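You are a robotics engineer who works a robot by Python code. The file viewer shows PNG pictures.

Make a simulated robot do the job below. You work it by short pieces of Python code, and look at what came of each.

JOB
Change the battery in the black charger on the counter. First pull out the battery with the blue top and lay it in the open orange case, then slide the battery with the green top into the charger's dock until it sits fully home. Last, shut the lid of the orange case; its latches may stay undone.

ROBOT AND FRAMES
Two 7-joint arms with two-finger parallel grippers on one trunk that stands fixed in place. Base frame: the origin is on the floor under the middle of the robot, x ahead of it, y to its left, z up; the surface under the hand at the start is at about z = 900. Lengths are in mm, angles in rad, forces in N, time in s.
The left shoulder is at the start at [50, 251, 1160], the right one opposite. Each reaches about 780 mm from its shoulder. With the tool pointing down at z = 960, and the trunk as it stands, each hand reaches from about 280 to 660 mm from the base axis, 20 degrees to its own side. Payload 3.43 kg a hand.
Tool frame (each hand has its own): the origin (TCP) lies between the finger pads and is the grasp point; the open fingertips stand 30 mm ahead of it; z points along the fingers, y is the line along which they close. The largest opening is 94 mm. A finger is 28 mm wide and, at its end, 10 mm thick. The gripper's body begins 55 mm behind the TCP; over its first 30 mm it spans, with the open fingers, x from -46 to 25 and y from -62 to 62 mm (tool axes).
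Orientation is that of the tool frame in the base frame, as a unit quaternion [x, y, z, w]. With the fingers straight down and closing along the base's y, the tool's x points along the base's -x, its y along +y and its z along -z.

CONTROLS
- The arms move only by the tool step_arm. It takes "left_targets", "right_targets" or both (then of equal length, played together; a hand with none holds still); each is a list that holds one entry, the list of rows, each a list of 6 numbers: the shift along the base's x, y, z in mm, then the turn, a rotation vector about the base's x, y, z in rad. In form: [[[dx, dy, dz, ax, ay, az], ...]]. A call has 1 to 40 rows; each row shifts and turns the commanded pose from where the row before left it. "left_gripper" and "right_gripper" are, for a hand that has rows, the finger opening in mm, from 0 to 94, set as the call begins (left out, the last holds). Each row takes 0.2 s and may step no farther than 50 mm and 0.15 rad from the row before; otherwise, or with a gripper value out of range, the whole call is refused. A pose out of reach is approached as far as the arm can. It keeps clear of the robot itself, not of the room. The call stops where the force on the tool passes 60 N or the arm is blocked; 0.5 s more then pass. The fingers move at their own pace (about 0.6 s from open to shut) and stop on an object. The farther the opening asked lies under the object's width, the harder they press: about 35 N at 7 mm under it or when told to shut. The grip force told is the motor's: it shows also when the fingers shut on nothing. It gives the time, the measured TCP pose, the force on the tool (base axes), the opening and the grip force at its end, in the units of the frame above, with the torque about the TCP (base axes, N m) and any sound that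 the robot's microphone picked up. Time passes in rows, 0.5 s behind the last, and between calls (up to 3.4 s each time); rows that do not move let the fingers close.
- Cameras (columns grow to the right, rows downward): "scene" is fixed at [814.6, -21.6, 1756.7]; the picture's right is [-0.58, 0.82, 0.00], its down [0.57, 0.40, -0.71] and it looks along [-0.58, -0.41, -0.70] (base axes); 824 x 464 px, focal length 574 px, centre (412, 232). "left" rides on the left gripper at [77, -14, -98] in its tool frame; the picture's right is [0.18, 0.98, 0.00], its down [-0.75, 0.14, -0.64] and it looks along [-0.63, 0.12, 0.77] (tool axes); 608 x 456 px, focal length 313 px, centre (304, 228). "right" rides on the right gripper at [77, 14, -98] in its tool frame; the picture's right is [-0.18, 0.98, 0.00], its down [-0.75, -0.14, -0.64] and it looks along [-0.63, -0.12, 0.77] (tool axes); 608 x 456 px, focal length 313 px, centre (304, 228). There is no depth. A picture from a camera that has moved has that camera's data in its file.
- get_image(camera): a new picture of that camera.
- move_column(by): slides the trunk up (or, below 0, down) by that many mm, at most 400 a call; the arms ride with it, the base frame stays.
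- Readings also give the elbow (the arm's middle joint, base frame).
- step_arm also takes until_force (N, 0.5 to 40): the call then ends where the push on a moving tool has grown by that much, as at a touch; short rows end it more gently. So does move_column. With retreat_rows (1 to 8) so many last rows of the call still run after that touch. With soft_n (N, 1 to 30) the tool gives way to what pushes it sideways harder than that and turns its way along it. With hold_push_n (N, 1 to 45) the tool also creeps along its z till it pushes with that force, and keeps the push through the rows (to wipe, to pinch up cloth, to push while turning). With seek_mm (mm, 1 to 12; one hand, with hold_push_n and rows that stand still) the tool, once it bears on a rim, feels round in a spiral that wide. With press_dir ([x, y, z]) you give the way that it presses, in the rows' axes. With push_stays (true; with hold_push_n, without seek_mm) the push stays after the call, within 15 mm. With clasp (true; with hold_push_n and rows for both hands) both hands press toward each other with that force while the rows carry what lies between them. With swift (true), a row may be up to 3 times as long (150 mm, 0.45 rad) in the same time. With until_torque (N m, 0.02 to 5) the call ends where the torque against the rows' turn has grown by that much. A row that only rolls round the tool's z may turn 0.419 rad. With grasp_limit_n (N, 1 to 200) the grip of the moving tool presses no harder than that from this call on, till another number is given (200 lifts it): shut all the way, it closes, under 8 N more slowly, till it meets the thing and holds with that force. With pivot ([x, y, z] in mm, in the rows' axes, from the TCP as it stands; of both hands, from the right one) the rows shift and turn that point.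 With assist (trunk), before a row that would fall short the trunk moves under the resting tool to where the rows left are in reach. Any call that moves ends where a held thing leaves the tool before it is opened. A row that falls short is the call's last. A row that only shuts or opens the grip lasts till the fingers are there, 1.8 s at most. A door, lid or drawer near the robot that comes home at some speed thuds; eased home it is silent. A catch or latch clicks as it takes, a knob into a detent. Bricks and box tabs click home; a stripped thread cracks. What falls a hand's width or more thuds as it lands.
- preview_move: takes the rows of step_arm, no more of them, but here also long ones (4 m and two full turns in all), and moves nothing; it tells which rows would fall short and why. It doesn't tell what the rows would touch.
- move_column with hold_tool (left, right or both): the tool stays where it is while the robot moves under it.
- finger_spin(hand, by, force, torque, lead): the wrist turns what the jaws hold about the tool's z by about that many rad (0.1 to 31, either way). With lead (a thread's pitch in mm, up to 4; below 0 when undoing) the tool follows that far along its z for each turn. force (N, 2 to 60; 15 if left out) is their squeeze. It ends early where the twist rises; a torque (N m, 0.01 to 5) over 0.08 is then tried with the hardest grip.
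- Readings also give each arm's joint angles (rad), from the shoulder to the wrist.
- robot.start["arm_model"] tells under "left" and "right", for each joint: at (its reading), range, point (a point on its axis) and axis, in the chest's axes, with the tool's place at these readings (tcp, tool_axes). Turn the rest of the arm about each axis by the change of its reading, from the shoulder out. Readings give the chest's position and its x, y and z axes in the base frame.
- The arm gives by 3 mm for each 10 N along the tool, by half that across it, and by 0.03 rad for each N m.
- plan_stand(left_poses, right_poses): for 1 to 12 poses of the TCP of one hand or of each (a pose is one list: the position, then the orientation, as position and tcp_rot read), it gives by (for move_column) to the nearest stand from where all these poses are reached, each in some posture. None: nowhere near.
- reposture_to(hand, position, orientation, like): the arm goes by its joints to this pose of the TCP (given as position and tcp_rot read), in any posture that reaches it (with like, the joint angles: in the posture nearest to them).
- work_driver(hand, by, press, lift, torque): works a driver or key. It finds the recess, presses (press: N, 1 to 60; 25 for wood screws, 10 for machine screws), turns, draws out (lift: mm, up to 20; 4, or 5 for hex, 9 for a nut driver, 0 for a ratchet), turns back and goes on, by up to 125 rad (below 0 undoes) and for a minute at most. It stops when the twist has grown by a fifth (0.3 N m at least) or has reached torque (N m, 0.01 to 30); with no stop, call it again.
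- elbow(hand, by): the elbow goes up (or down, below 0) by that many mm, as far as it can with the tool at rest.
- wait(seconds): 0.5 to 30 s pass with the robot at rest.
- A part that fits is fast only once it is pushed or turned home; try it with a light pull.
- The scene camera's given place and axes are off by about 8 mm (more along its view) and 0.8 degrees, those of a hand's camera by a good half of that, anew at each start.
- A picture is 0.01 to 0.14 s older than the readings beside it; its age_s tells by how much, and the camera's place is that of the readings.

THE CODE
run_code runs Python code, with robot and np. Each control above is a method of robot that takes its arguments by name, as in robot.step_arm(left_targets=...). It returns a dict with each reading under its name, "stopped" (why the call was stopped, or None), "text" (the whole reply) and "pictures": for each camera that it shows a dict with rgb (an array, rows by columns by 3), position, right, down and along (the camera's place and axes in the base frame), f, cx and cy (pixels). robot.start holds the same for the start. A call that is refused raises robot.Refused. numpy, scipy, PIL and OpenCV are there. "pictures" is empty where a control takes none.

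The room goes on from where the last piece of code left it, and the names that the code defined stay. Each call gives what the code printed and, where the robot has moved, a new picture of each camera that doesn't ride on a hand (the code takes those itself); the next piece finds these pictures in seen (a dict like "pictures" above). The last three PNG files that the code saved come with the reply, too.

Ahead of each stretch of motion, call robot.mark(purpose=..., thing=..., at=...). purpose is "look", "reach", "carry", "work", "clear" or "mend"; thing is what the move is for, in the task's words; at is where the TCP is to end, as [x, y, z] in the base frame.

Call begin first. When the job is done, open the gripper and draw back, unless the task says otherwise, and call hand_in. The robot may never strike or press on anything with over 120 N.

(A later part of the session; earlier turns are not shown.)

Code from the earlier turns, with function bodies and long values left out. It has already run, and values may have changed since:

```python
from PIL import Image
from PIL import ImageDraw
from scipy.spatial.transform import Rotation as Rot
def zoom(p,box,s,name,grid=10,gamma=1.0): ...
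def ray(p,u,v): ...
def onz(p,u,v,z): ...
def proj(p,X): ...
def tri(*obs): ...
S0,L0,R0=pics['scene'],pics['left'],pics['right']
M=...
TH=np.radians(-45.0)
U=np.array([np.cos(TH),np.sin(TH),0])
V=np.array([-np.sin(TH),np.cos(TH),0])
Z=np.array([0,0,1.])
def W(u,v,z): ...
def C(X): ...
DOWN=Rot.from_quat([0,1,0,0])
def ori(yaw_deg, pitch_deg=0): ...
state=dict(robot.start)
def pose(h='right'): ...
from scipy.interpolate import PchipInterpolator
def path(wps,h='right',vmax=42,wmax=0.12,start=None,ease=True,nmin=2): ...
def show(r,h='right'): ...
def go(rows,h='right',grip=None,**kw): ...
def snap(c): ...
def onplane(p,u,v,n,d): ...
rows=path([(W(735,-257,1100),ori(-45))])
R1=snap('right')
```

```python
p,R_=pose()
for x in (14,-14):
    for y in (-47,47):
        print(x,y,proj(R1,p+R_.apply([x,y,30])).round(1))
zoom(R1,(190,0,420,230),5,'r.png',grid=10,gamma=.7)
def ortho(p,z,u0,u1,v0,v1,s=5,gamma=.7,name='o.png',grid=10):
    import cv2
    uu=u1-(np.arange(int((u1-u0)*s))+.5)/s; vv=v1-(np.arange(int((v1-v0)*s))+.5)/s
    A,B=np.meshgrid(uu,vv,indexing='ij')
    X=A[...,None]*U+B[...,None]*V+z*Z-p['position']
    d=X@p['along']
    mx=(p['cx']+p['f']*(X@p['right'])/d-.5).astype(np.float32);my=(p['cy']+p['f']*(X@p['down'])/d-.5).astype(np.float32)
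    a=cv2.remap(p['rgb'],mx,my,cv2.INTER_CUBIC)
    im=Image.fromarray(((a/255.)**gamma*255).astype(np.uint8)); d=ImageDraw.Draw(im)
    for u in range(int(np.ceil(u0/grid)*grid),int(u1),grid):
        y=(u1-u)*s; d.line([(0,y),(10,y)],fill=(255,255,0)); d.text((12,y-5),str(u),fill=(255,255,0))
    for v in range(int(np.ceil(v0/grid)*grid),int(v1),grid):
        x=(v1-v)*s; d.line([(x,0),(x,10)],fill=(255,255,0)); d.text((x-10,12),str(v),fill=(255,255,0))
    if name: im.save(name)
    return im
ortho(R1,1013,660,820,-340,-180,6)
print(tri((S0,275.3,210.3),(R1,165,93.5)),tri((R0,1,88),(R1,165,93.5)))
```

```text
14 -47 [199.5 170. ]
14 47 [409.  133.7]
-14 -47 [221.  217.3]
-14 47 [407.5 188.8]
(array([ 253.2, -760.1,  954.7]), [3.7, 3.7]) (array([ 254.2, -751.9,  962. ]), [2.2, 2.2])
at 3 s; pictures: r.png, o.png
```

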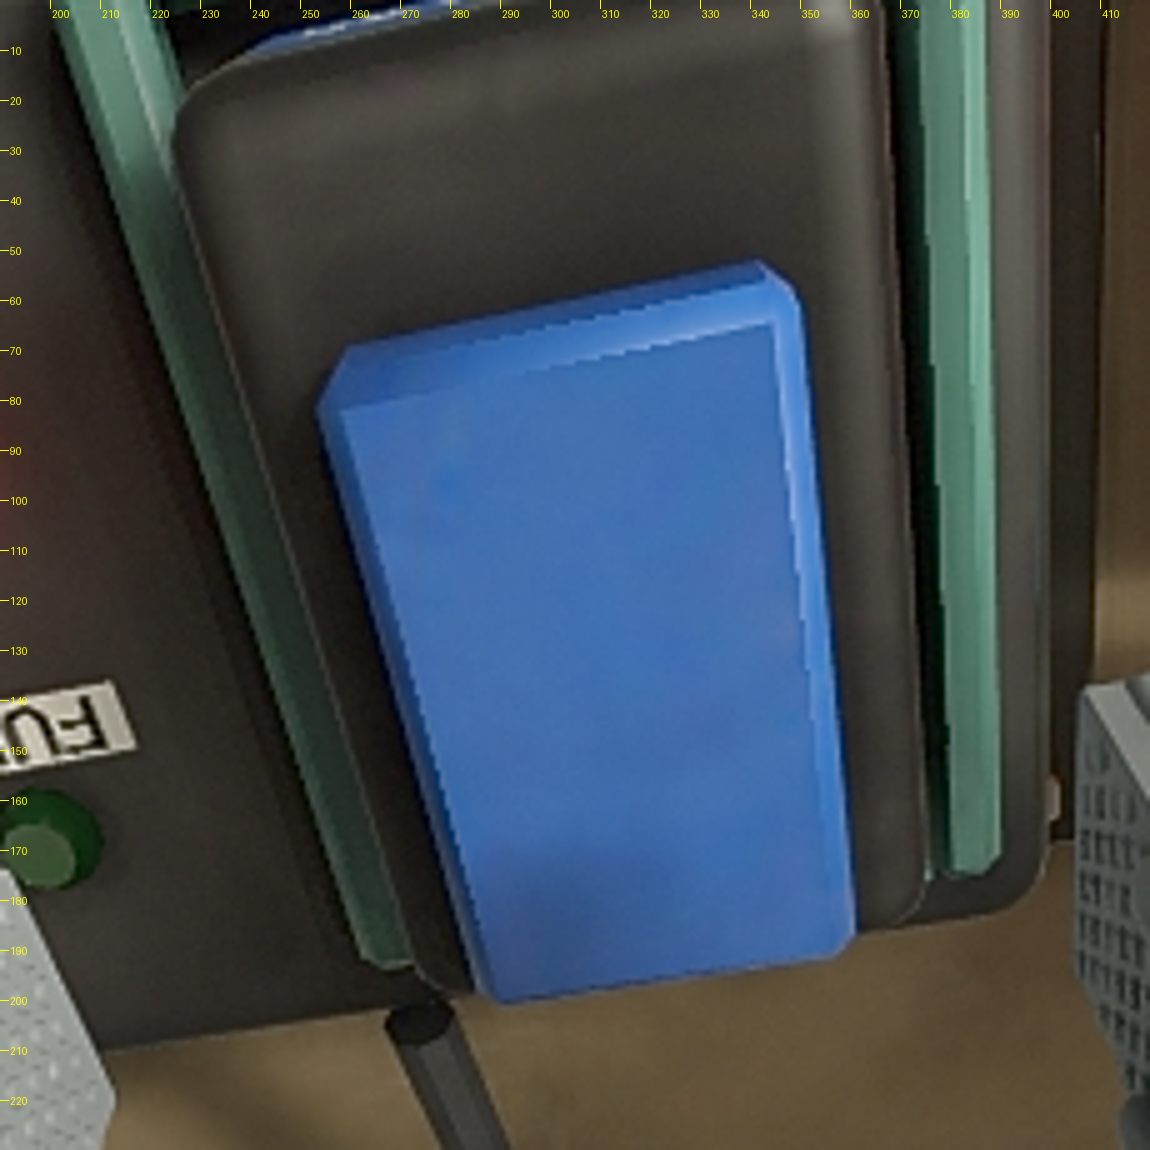

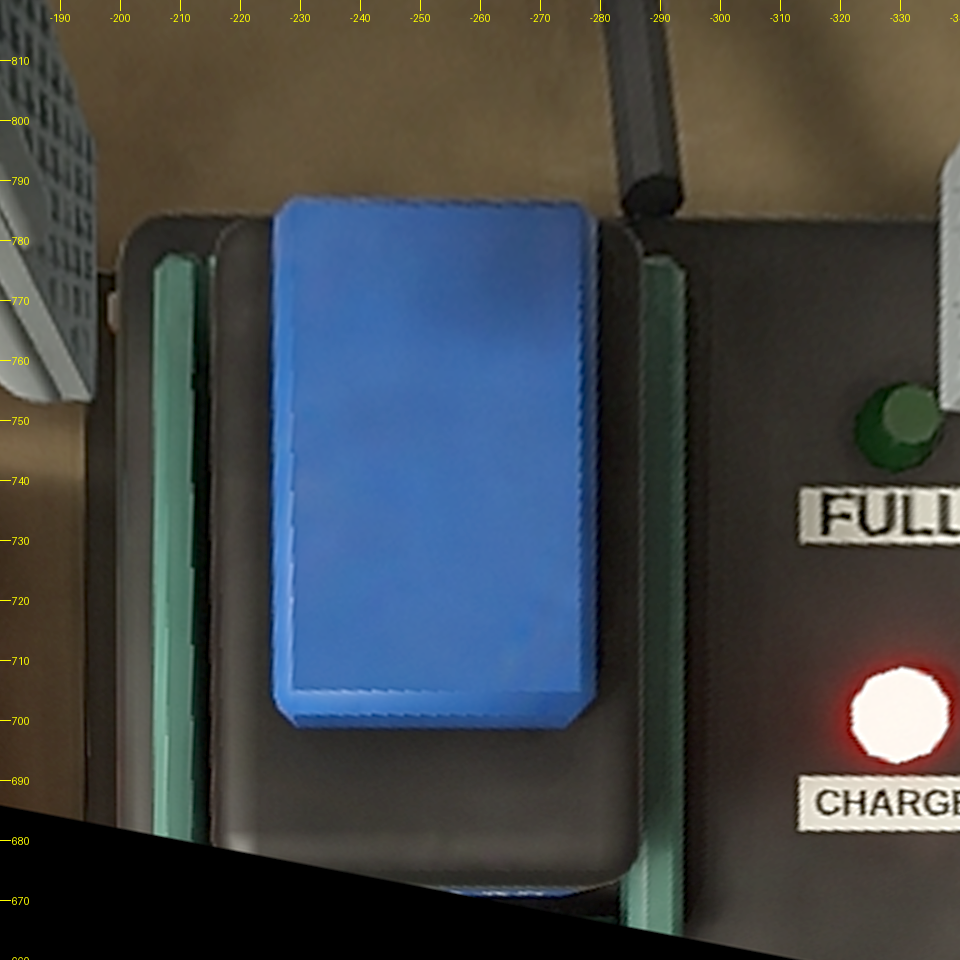

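```python
S1=seen['scene']
zoom(R1,(150,110,450,260),4,'r.png',grid=10,gamma=.8)
zoom(R0,(20,85,110,190),10,'g.png',gamma=0.6)
zoom(S1,(195,130,305,250),9,'s.png',gamma=0.6)
for x in (14,-14):
    for y in (-47,47):
        print(x,y,proj(S1,p+R_.apply([x,y,30])).round(1))
```

```text
14 -47 [263.8 184.5]
14 47 [262.9 218.2]
-14 -47 [248.5 186.1]
-14 47 [246.6 220. ]
at 3 s; pictures: r.png, g.png, s.png
```

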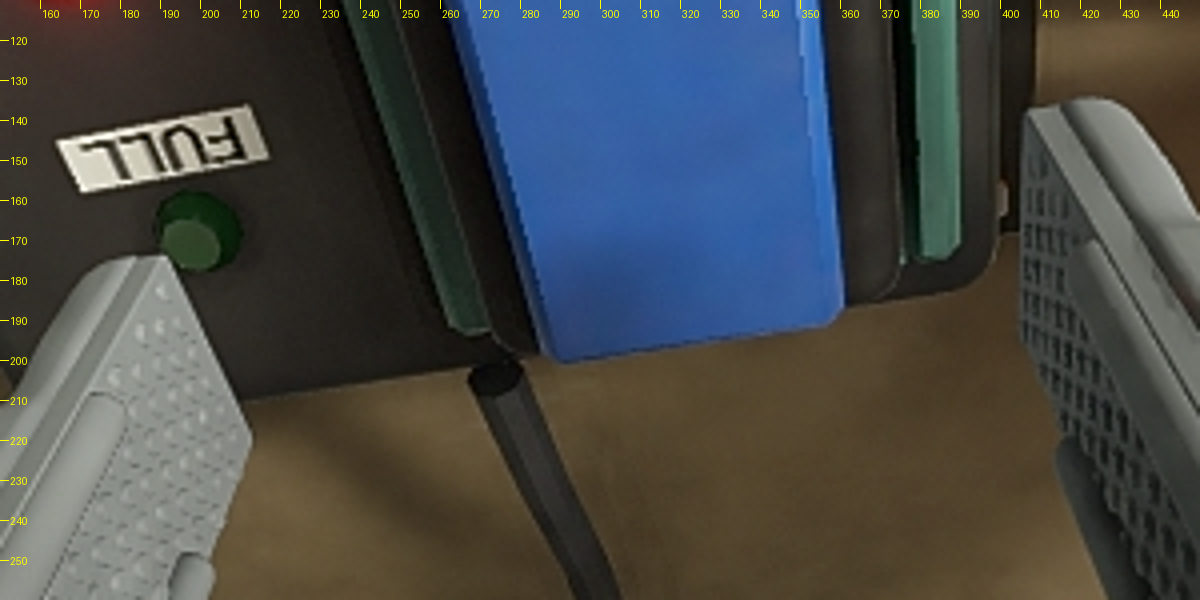

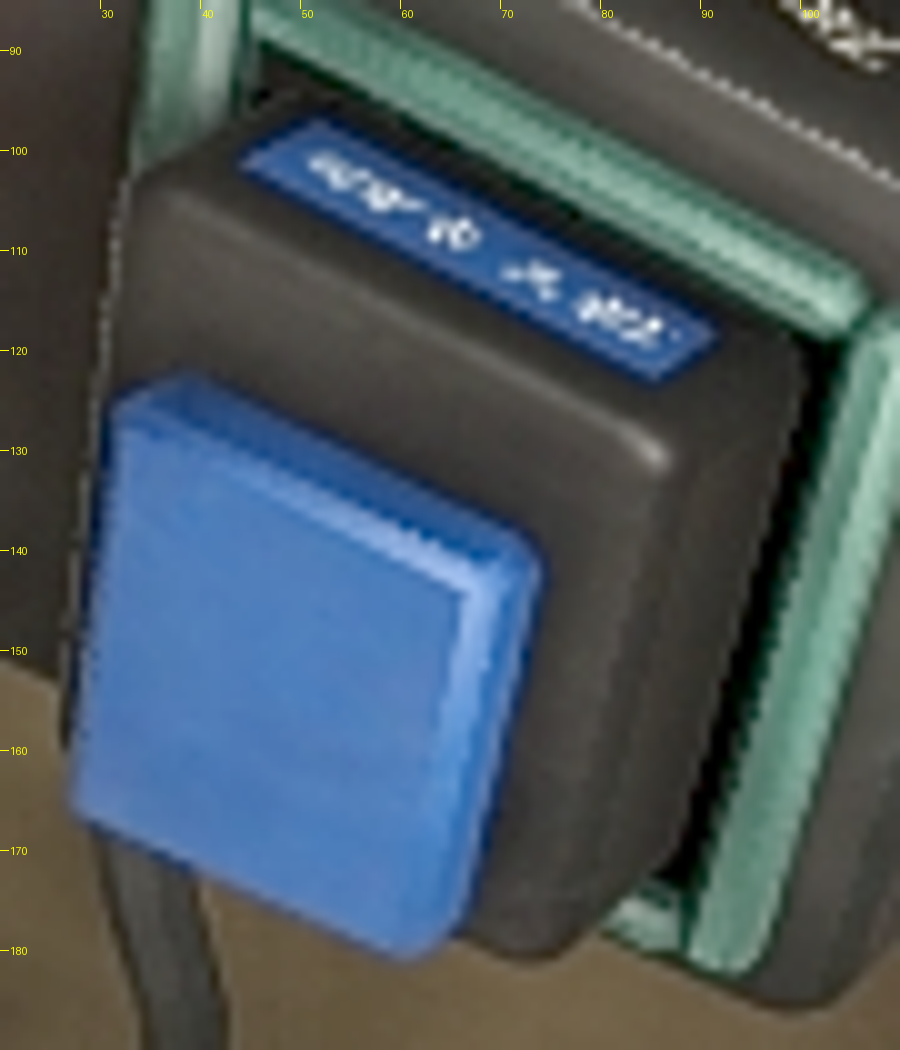

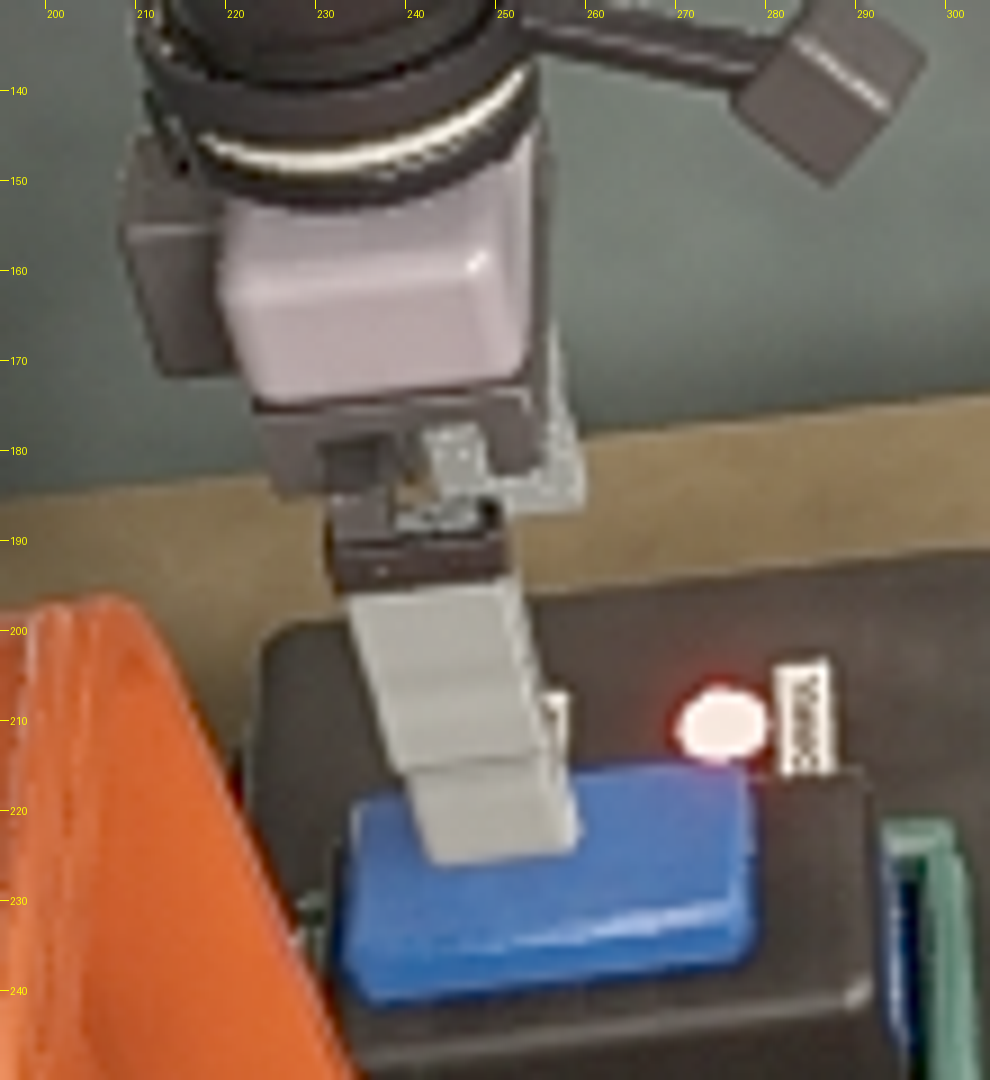

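```python
zoom(S0,(420,80,550,180),8,'s.png',gamma=0.8)
zoom(S0,(610,160,770,265),7,'g.png',gamma=0.8)
for h in ('right','left'):
    p0=np.array(robot.start[h+'_position']);r0=Rot.from_quat(robot.start[h+'_tcp_rot'])
    for x in (14,-14):
        for y in (-57,-47,47,57):
            print(h,x,y,proj(S0,p0+r0.apply([x,y,30])).round(1))
```

```text
right 14 -57 [449.7 125.8]
right 14 -47 [456.2 128.2]
right 14 47 [520.3 152.8]
right 14 57 [527.5 155.5]
right -14 -57 [438.1 135.8]
right -14 -47 [444.6 138.4]
right -14 47 [509.6 164.1]
right -14 57 [517. 167.]
left 14 -57 [634.1 196.1]
left 14 -47 [642.7 199.4]
left 14 47 [729.1 232.7]
left 14 57 [738.9 236.5]
left -14 -57 [625.3 209.5]
left -14 -47 [634.1 213. ]
left -14 47 [722.3 248.1]
left -14 57 [732.3 252.1]
at 3 s; pictures: s.png, g.png
```

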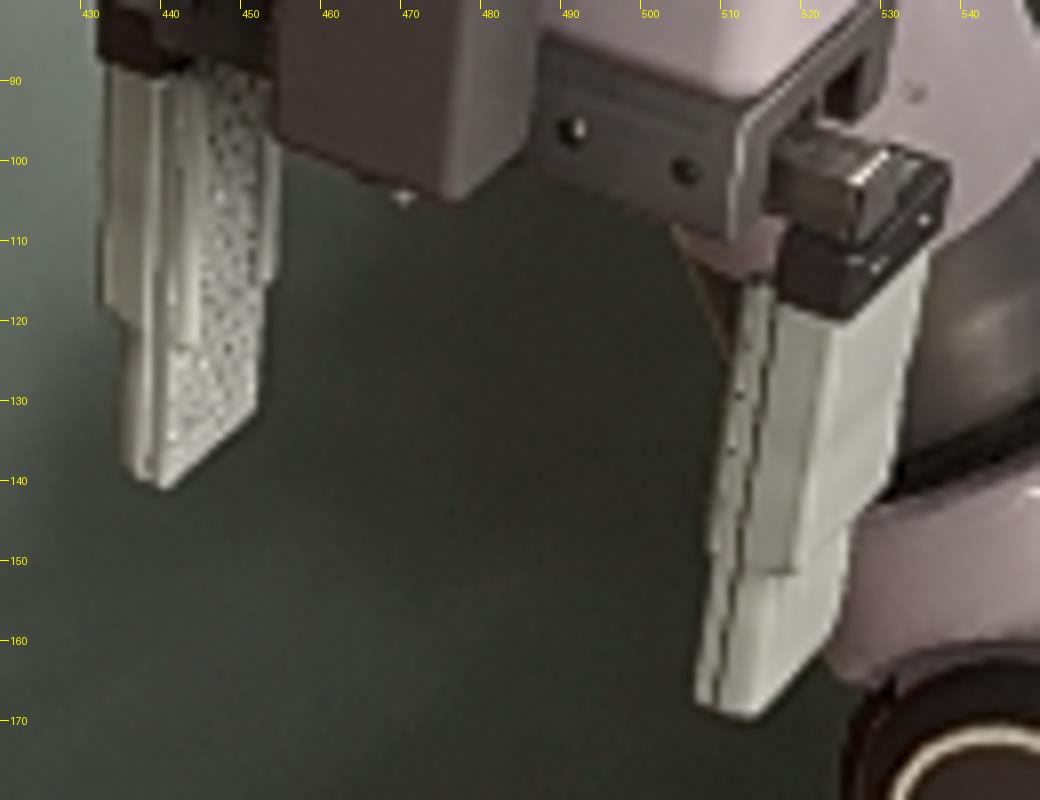

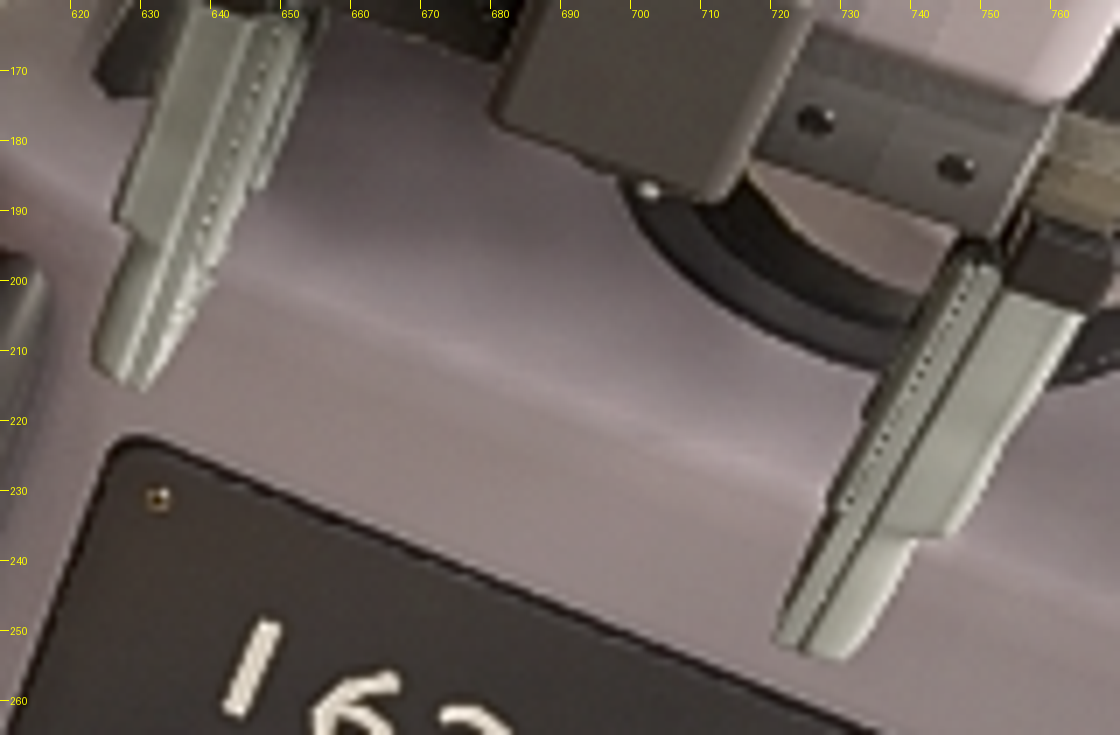

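```python
from scipy.optimize import least_squares
def corr(p,e):
    B=np.stack([p['right'],p['down'],p['along']],1)
    B2=B@Rot.from_rotvec(e[3:6]).as_matrix()
    q=dict(p); q['position']=p['position']+B@e[:3]; q['right'],q['down'],q['along']=B2.T; return q
PR0=(np.array(robot.start['right_position']),Rot.from_quat(robot.start['right_tcp_rot']))
PL0=(np.array(robot.start['left_position']),Rot.from_quat(robot.start['left_tcp_rot']))
PR1=pose()
cams={'S':(S0,0),'R0':(R0,1),'R1':(R1,1),'L0':(L0,2)}
known=[('S',PR0,(14,-1),(452,131)),('S',PR0,(-14,-1),(440.5,141.3)),('S',PR0,(-14,1),(506.7,167.5)),
('S',PL0,(-14,-1),(630.5,216)),('S',PL0,(-14,1),(720,251.3)),('S',PR1,(14,-1),(259.9,186.6)),
('R1',PR1,(14,-1),(191,173.7)),('R1',PR1,(-14,-1),(213,219.5)),('R1',PR1,(14,1),(406.3,137.3)),('R1',PR1,(-14,1),(404.7,194)),
('L0',PL0,(14,-1),(195,134.3)),('L0',PL0,(-14,-1),(197.7,188)),('L0',PL0,(14,1),(412,172.5)),('L0',PL0,(-14,1),(391,218))]
pts={'bolt':{'S':(321.5,287.3),'R0':(146,98.5)},
'lamp':{'S':(275.3,210.3),'R0':(0.5,88.5),'R1':(165,93.5)},
'c1':{'S':(275.8,229.7),'R0':(66.3,144.7),'R1':(344.6,64.6)},
'c2':{'R0':(32.3,127),'R1':(258,82),'S':(275.5,215.3)},
'c3':{'R0':(27.5,165.5),'R1':(289,200.3),'S':(234.8,219.3)},
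'spot':{'S':(447.3,425.8),'R0':(357.3,116.3),'L0':(186,104)},
'hinge':{'S':(258.5,391.5),'R0':(242.5,229.3),'L0':(32,180)},
'latchL':{'S':(454,361),'R0':(338.5,96),'L0':(146,73)},
'latchR':{'S':(435.5,293.5),'R0':(254.8,32.5)},
'fullcorner':{'S':(258.1,206.7),'R1':(163.8,145.3)},
'chargecorner':{'S':(287.2,203),'R1':(122,62.5)},
'fulllabel2':{'R0':(14,114.5),'R1':(212,136)},
'chargelabel2':{'R0':(17,81),'R1':(178.5,50)},
'rimBL':{'R0':(93,182),'R1':(384,174.5)},
'bolt2':{'R0':(118,179),'R1':(397,159.5)},
}
def fit():
    names=list(pts)
    X0=[tri(*[(cams[c][0],*uv) for c,uv in pts[n].items()])[0] for n in names]
    def res(x,verbose=False):
        E=x[:18].reshape(3,6); hw,zt=x[18:20]; X=x[20:].reshape(-1,3)
        cc={k:corr(p,E[i]) for k,(p,i) in cams.items()}
        r=[E[0,:3]/[6,6,10],E[0,3:]/0.01,E[1,:3]/3.5,E[1,3:]/0.006,E[2,:3]/3.5,E[2,3:]/0.006,[(hw-47)/1,(zt-30)/1]]
        for c,P,(a,s),uv in known:
            d=proj(cc[c],P[0]+P[1].apply([a,s*hw,zt]))-uv; r.append(d/0.8)
            if verbose: print(c,a,s,d.round(1))
        for n,Xi in zip(names,X):
            ds=[proj(cc[c],Xi)-uv for c,uv in pts[n].items()]
            r+= [d/0.8 for d in ds]
            if verbose: print(n,C(Xi),np.round(ds,1).tolist())
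        return np.concatenate(r)
    s=least_squares(res,np.r_[np.zeros(18),47,30,np.ravel(X0)],loss='soft_l1',x_scale='jac')
    res(s.x,True); print(s.x[:18].reshape(3,6).round(4),s.x[18:20])
    return s.x[:18].reshape(3,6)
E=fit()
ortho(corr(R1,E[1]),1015,660,820,-340,-180,6)
```

```text
S 14 -1 [-0.  -0.1]
S -14 -1 [-0.  -0.2]
S -14 1 [ 0.4 -0. ]
S -14 -1 [-0.8 -0.3]
S -14 1 [-0.2  0.3]
S 14 -1 [-0.2  0.1]
R1 14 -1 [-0.2 -0.3]
R1 -14 -1 [0.2 0.9]
R1 14 1 [0.  0.3]
R1 -14 1 [ 0.2 -1.3]
L0 14 -1 [ 0.7 -0.8]
L0 -14 -1 [-0.1  1. ]
L0 14 1 [ 0.1 -0.8]
L0 -14 1 [-1.   1.1]
bolt [ 633.1 -178.   910. ] [[0.1, 0.0], [-0.1, 0.0]]
lamp [ 709.2 -347.6  970.5] [[0.2, 0.1], [-1.3, -0.2], [0.5, -0.1]]
c1 [ 700.6 -227.5 1028.5] [[-0.1, 0.1], [-0.2, -0.3], [0.1, 0.0]]
c2 [ 701.1 -271.8 1025.5] [[0.7, 0.1], [-0.2, 0.0], [-0.0, -0.5]]
c3 [ 775.7 -272.2 1025.7] [[0.1, 0.1], [-0.1, 0.0], [0.1, 0.0]]
spot [455.3 137.6 901.3] [[0.4, 0.1], [-0.5, 0.0], [-0.0, 0.2]]
hinge [737.6  71.4 981.3] [[-0.5, -0.7], [0.1, -0.4], [0.5, 0.2]]
latchL [432.1  70.5 976.2] [[0.9, 0.6], [-0.0, 0.5], [-0.6, -0.4]]
latchR [431.6 -70.4 976.3] [[1.2, 0.3], [-0.6, 0.3]]
fullcorner [ 745.1 -367.7  968.9] [[-0.3, -0.1], [0.0, -0.1]]
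chargecorner [ 685.8 -366.6  970.5] [[-0.4, 0.0], [-0.0, -0.1]]
fulllabel2 [ 746.3 -329.4  965.4] [[0.1, 0.1], [-0.1, 0.0]]
chargelabel2 [ 686.6 -329.5  964.6] [[0.4, 0.2], [-0.3, 0.0]]
rimBL [ 803.2 -200.2  968.6] [[-0.0, -0.5], [0.1, 0.2]]
bolt2 [ 824.  -177.4  910.7] [[0.0, 0.2], [-0.0, -0.1]]
[[-1.3015e+00 -3.5182e+00  9.2200e-01  1.1000e-03  7.4000e-03  2.3000e-03]
 [ 3.5809e+00 -1.8680e+00  6.8530e-01 -1.4000e-03 -4.9000e-03 -7.0000e-03]
 [-4.4800e-01 -9.5300e-01  3.2730e+00 -5.0000e-04 -3.0000e-04 -2.5000e-03]] [48.12607946 29.71612738]
at 3 s; pictures: o.png
```

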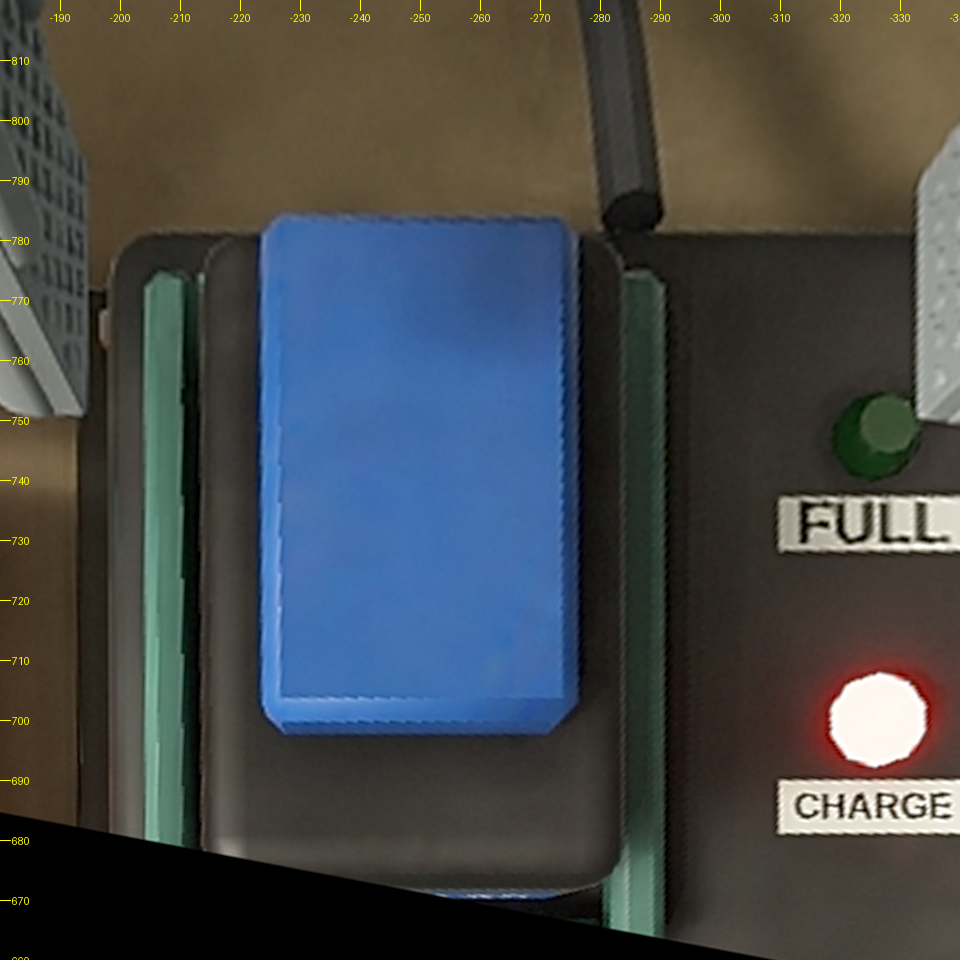

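```python
Sc=corr(S0,E[0]);R0c=corr(R0,E[1]);R1c=corr(R1,E[1]);L0c=corr(L0,E[2])
for k,(a,b) in M.items():
    X,e=tri((Sc,*a),(R0c,*b)); print(k,C(X),e)
for nm,uv in dict(a=(45,101.3),b=(52,96.7),c=(92,118.3),d=(85.5,123.3)).items(): print('label',nm,C(onplane(R0c,*uv,U,674)))
for nm,uv in dict(a=(371.3,262.5),b=(360,247.5),c=(392.3,232.5),d=(404.5,246.5)).items(): print('green',nm,C(onz(Sc,*uv,958)))
for nm,uv in dict(a=(372,273.5),b=(353.5,253.5),c=(399,231.5),d=(417.3,251)).items(): print('gbody',nm,C(onz(Sc,*uv,943)))
for nm,uv in dict(a=(371.5,287.5),b=(354,267),d=(417.7,264.5)).items(): print('gbot',nm,C(onz(Sc,*uv,902)))
a=ortho(R1c,1010,660,820,-320,-180,5,name=None); b=ortho(Sc,1010,660,820,-320,-180,5,name=None,gamma=.55)
im=Image.new('RGB',(1400,800)); im.paste(a,(0,0)); im.paste(b,(700,0)); im.save('o.png')
a=ortho(R0c,972,640,830,-320,-170,4.5,name=None,gamma=.55); b=ortho(Sc,972,640,830,-320,-170,4.5,name=None,gamma=.55)
im=Image.new('RGB',(1350,855)); im.paste(a,(0,0)); im.paste(b,(675,0)); im.save('o2.png')
```

```text
bolt [ 633.1 -178.   910. ] [0.1, 0.1]
lamp [ 708.9 -347.   970. ] [1.3, 1.3]
blue fr(case side) [ 698.2 -226.1 1026.9] [0.7, 0.7]
blue fr(far) [ 700.  -272.9 1024.4] [1.0, 1.0]
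blue back(case side) [ 776.1 -227.8 1023.7] [1.4, 1.4]
blue back(far) [ 776.4 -273.7 1024.6] [0.7, 0.7]
body fr case [ 677.  -216.2 1007.9] [0.4, 0.4]
rim fr case [ 661.4 -200.9  975.8] [0.8, 0.8]
rim fr far [ 662.3 -298.8  974.5] [1.0, 1.0]
charger fr [ 646.5 -190.8  960.9] [0.1, 0.1]
green back case [ 534.2 -180.7  959.1] [0.2, 0.2]
green back far [ 551.4 -218.6  965.1] [0.8, 0.8]
gbody [ 534.6 -166.5  942.9] [0.7, 0.7]
label a [ 674.  -277.5  994.4]
label b [ 674.  -278.7  976.1]
label c [ 674.  -222.5  977.1]
label d [ 674.  -222.1  996.5]
green a [ 534.  -181.5  958. ]
green b [ 550.5 -224.7  958. ]
green c [ 482.3 -255.   958. ]
green d [ 464.9 -212.3  958. ]
gbody a [ 535.2 -167.   943. ]
gbody b [ 564.2 -225.3  943. ]
gbody c [ 466.4 -270.7  943. ]
gbody d [ 439.8 -210.1  943. ]
gbot a [ 538.  -167.6  902. ]
gbot b [ 565.7 -227.1  902. ]
gbot d [ 438.3 -211.4  902. ]
at 3 s; pictures: o.png, o2.png
```

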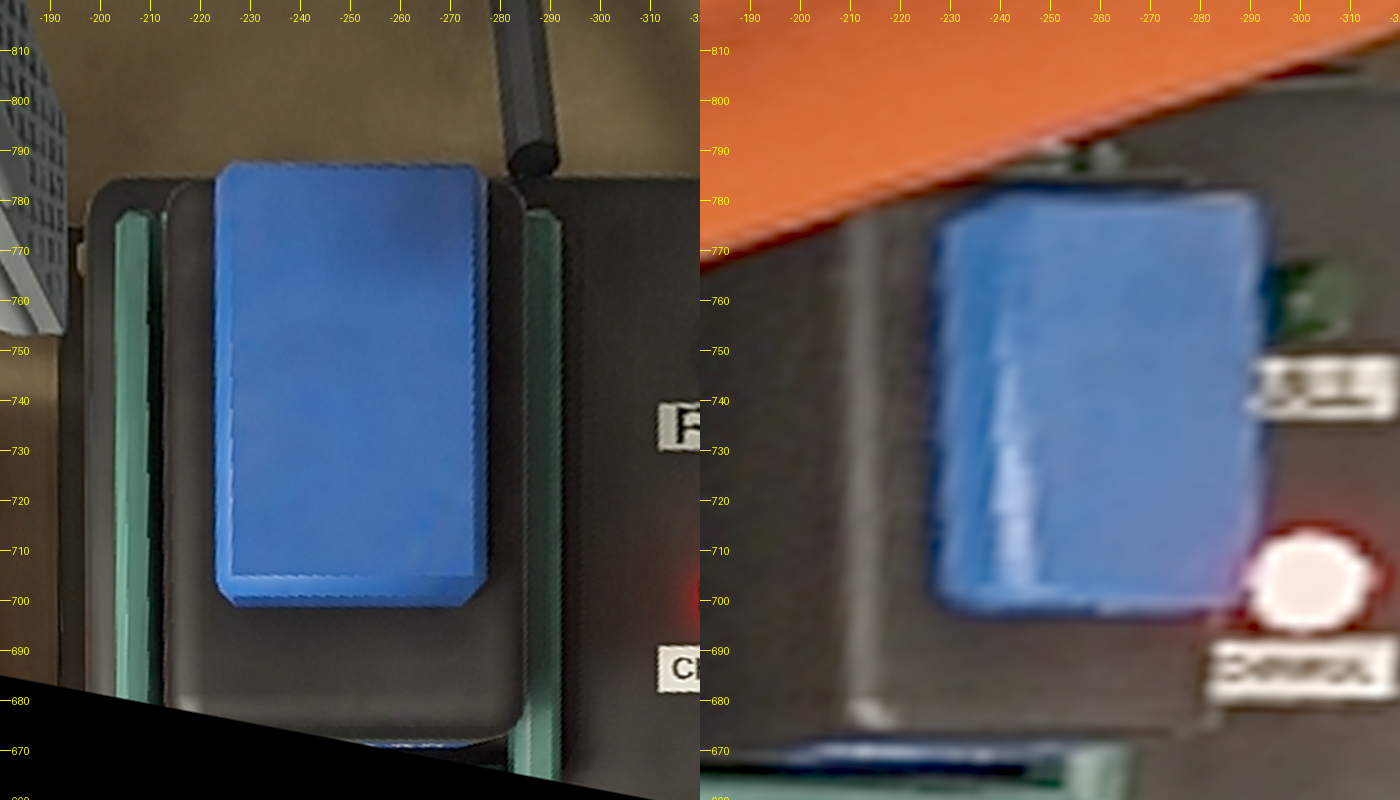

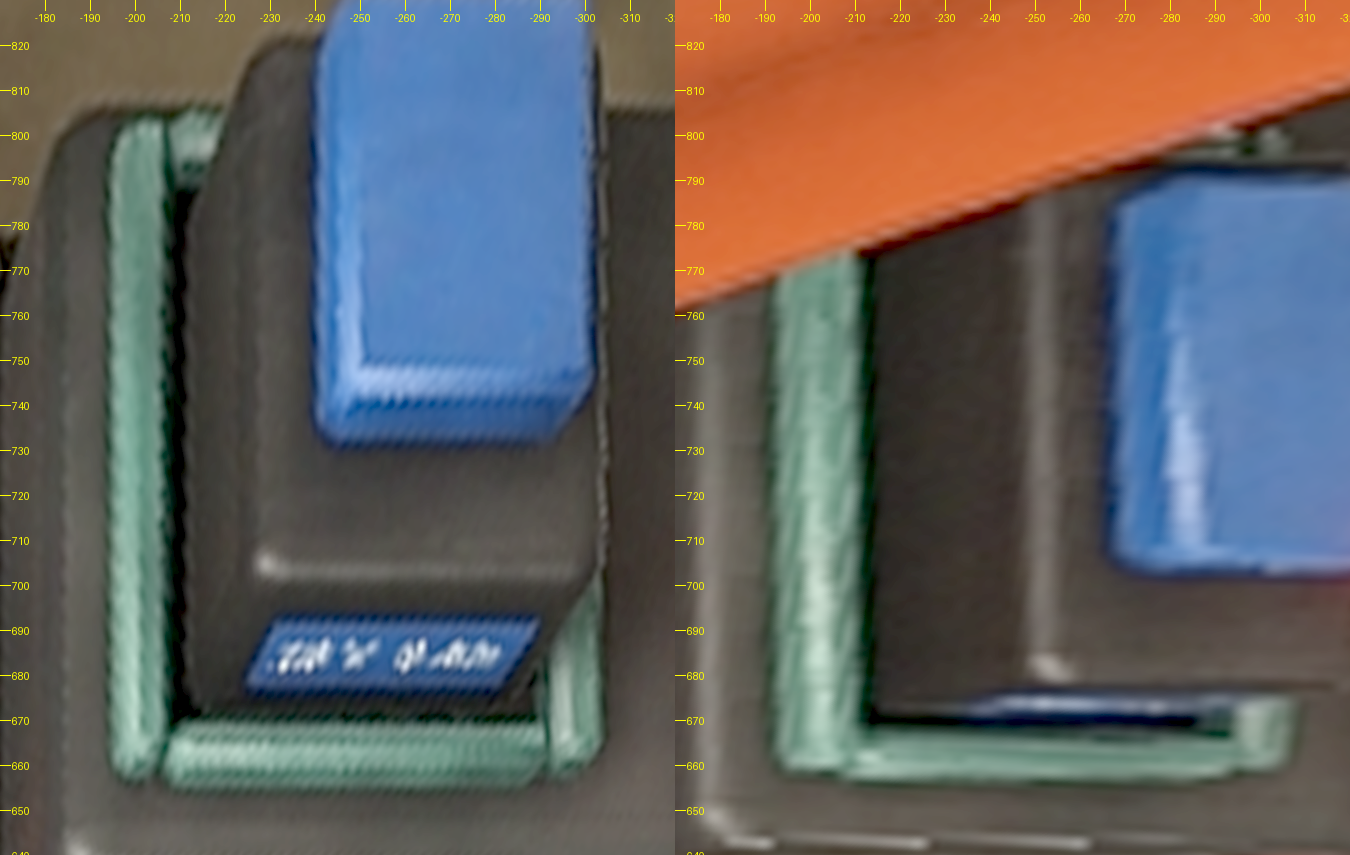

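```python
G=W(730,-249.7,1012)
robot.mark(purpose='reach',thing='battery with the blue top',at=[float(x) for x in G])
r=go(path([(W(731,-250.3,1060),ori(-45)),(G,ori(-45))],vmax=25),grip=94)
R2=snap('right'); zoom(corr(R2,E[1]),(0,0,608,456),2,'r.png',grid=40,gamma=.7)
```

```text
t 4.9 stopped None pos [339.7, -693.0, 1010.1] uvz [ 730.2 -249.8 1010.1] yaw -44.67 z [ 0.002 -0.005 -1.   ] F [-0.1, 0.4, -0.4] Fuvz [-0.4  0.2 -0.4] T [0.04, -0.01, 0.02] gap 93.7 grip 0.0 elbow [96.8, -536.8, 1228.3] q [-0.358, 1.836, 0.068, 1.037, -1.204, 1.447, -2.861] chest [1.0, 0.3, 1160.6]
at 5 s; pictures: scene, r.png
```

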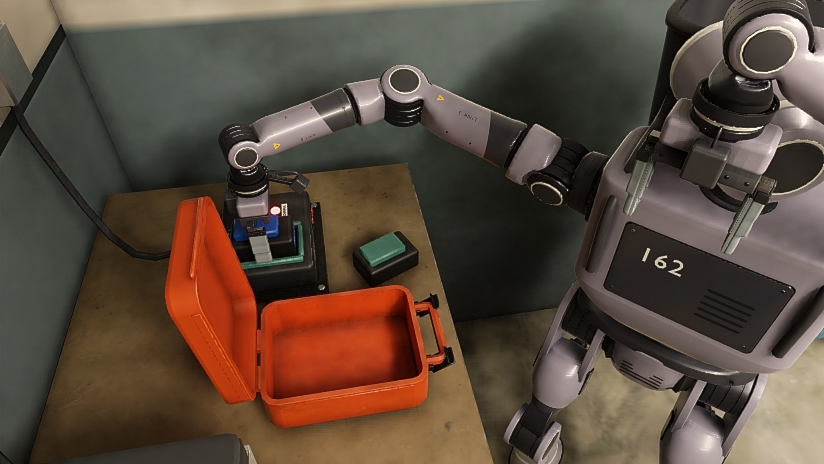

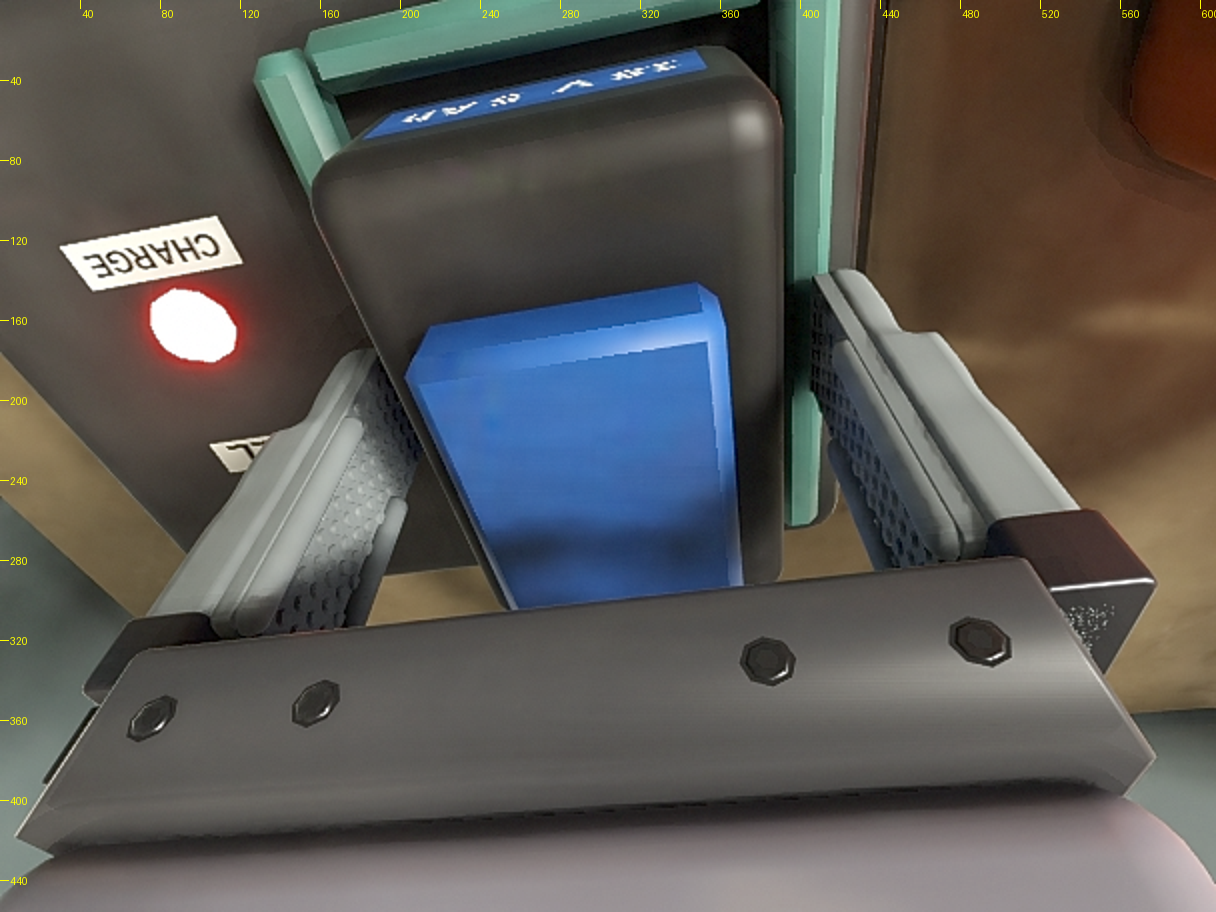

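```python
r=go([[0,0,0,0,0,0]],grip=0)
PG_blue=pose()
R3=snap('right'); zoom(corr(R3,E[1]),(0,0,608,456),2,'r.png',grid=40,gamma=.7)
print(r['text'])
```

```text
t 6.0 stopped None pos [339.7, -692.9, 1010.5] uvz [ 730.2 -249.8 1010.5] yaw -44.67 z [ 0.001 -0.007 -1.   ] F [-0.3, -0.7, 0.3] Fuvz [ 0.3 -0.7  0.3] T [-0.06, -0.01, -0.03] gap 79.5 grip 35.4 elbow [96.8, -536.8, 1228.3] q [-0.356, 1.838, 0.068, 1.037, -1.206, 1.447, -2.859] chest [1.0, 0.5, 1160.6]
time_s: 6.0
left_position: [275.0, -43.6, 1357.1]
left_tcp_rot: [0.0, 1.0, 0.0, 0.0]
left_force: [0.4, 0.1, 0.7]
left_mean force: [0.01, 0.21, -0.09]
left_wrist_torque: [0.01, 0.0, -0.02]
left_finger_gap: 94.0
left_gripper_force: 0.0
left_joint angles: [2.587, -0.101, -1.524, 0.979, -0.625, 2.005, -1.81]
left_elbow: [205.7, 202.7, 1412.0]
right_position: [339.7, -692.9, 1010.5]
right_tcp_rot: [0.38, 0.925, -0.003, 0.002]
right_force: [-0.3, -0.7, 0.3]
right_mean force: [0.17, 0.07, 0.13]
right_wrist_torque: [-0.06, -0.01, -0.03]
right_finger_gap: 79.5
right_gripper_force: 35.4
right_joint angles: [-0.356, 1.838, 0.068, 1.037, -1.206, 1.447, -2.859]
right_elbow: [96.8, -536.8, 1228.3]
right joints allow a turn about the tool's z of: [6.283, -0.175]
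trunk travel left (down, up): [-375.0, 57.0]
chest position: [1.0, 0.5, 1160.6]
chest axes: [[1.0, 0.0, 0.0], [0.0, 1.0, 0.0], [0.0, 0.0, 1.0]]
at 6 s; pictures: scene, r.png
```

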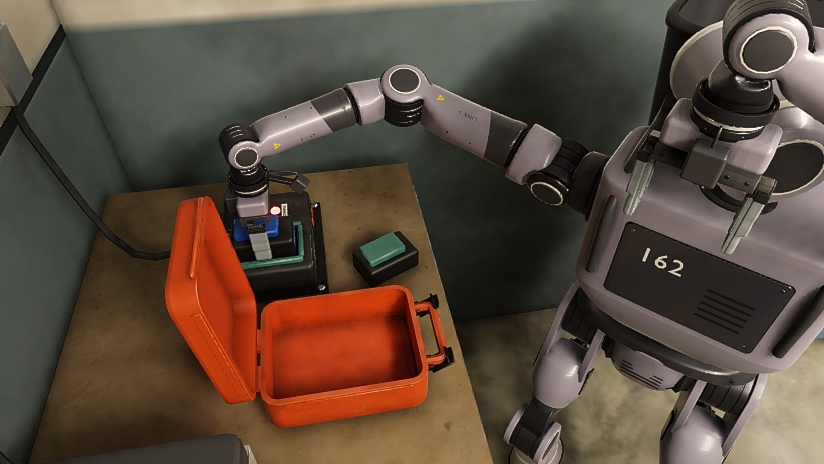

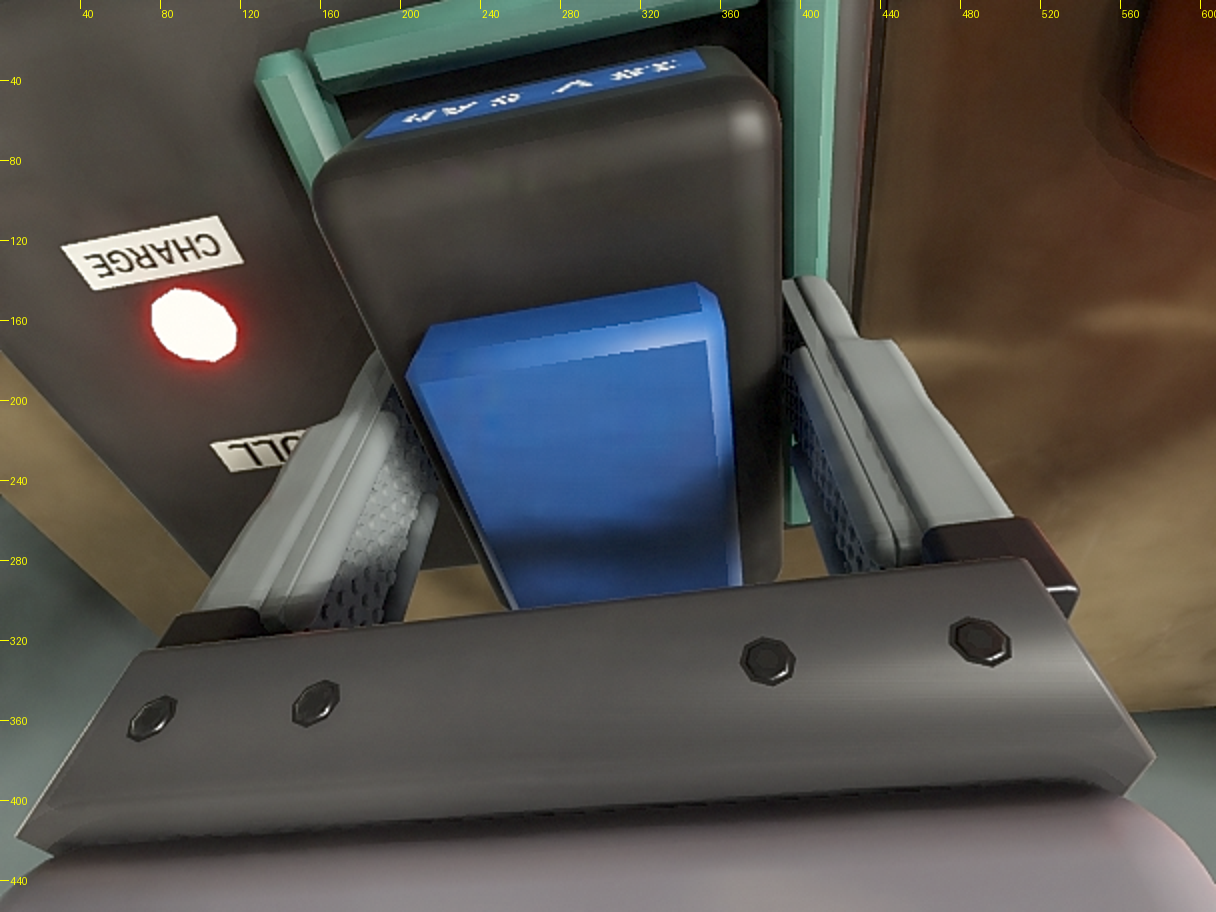

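```python
p,R_=pose()
robot.mark(purpose='work',thing='battery with the blue top',at=[float(x) for x in p+[0,0,32]])
r=go([[0,0,5,0,0,0]]*4+[[0,0,6,0,0,0]]*2,until_force=30)
R4=snap('right'); zoom(corr(R4,E[1]),(0,0,608,456),2,'r.png',grid=40,gamma=.7)
zoom(snap('scene'),(200,150,340,310),7,'s.png',gamma=0.6)
print(r['text'])
```

```text
t 7.7 stopped None pos [339.1, -693.0, 1043.0] uvz [ 729.8 -250.2 1043. ] yaw -44.67 z [ 0.001 -0.003 -1.   ] F [0.3, 0.2, -6.2] Fuvz [ 0.1  0.4 -6.2] T [0.04, 0.0, -0.03] gap 79.5 grip 35.4 elbow [95.8, -534.0, 1240.6] q [-0.304, 1.876, 0.066, 1.012, -1.196, 1.518, -2.871] chest [1.3, -0.1, 1160.6]
time_s: 7.7
left_position: [275.5, -43.6, 1357.5]
left_tcp_rot: [0.0, 1.0, 0.0, 0.0]
left_force: [0.4, -0.5, 0.4]
left_wrist_torque: [0.04, 0.02, -0.02]
left_finger_gap: 94.0
left_gripper_force: 0.1
left_joint angles: [2.587, -0.101, -1.524, 0.977, -0.625, 2.005, -1.81]
left_elbow: [205.7, 202.7, 1412.0]
right_position: [339.1, -693.0, 1043.0]
right_tcp_rot: [0.38, 0.925, -0.001, 0.001]
right_force: [0.3, 0.2, -6.2]
right_wrist_torque: [0.04, 0.0, -0.03]
right_finger_gap: 79.5
right_gripper_force: 35.4
right_joint angles: [-0.304, 1.876, 0.066, 1.012, -1.196, 1.518, -2.871]
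right_elbow: [95.8, -534.0, 1240.6]
right joints allow a turn about the tool's z of: [6.283, -0.175]
trunk travel left (down, up): [-375.0, 57.0]
chest position: [1.3, -0.1, 1160.6]
chest axes: [[1.0, 0.0, -0.0004], [0.0, 1.0, 0.0007], [0.0004, -0.0007, 1.0]]
at 8 s; pictures: scene, r.png, s.png
```

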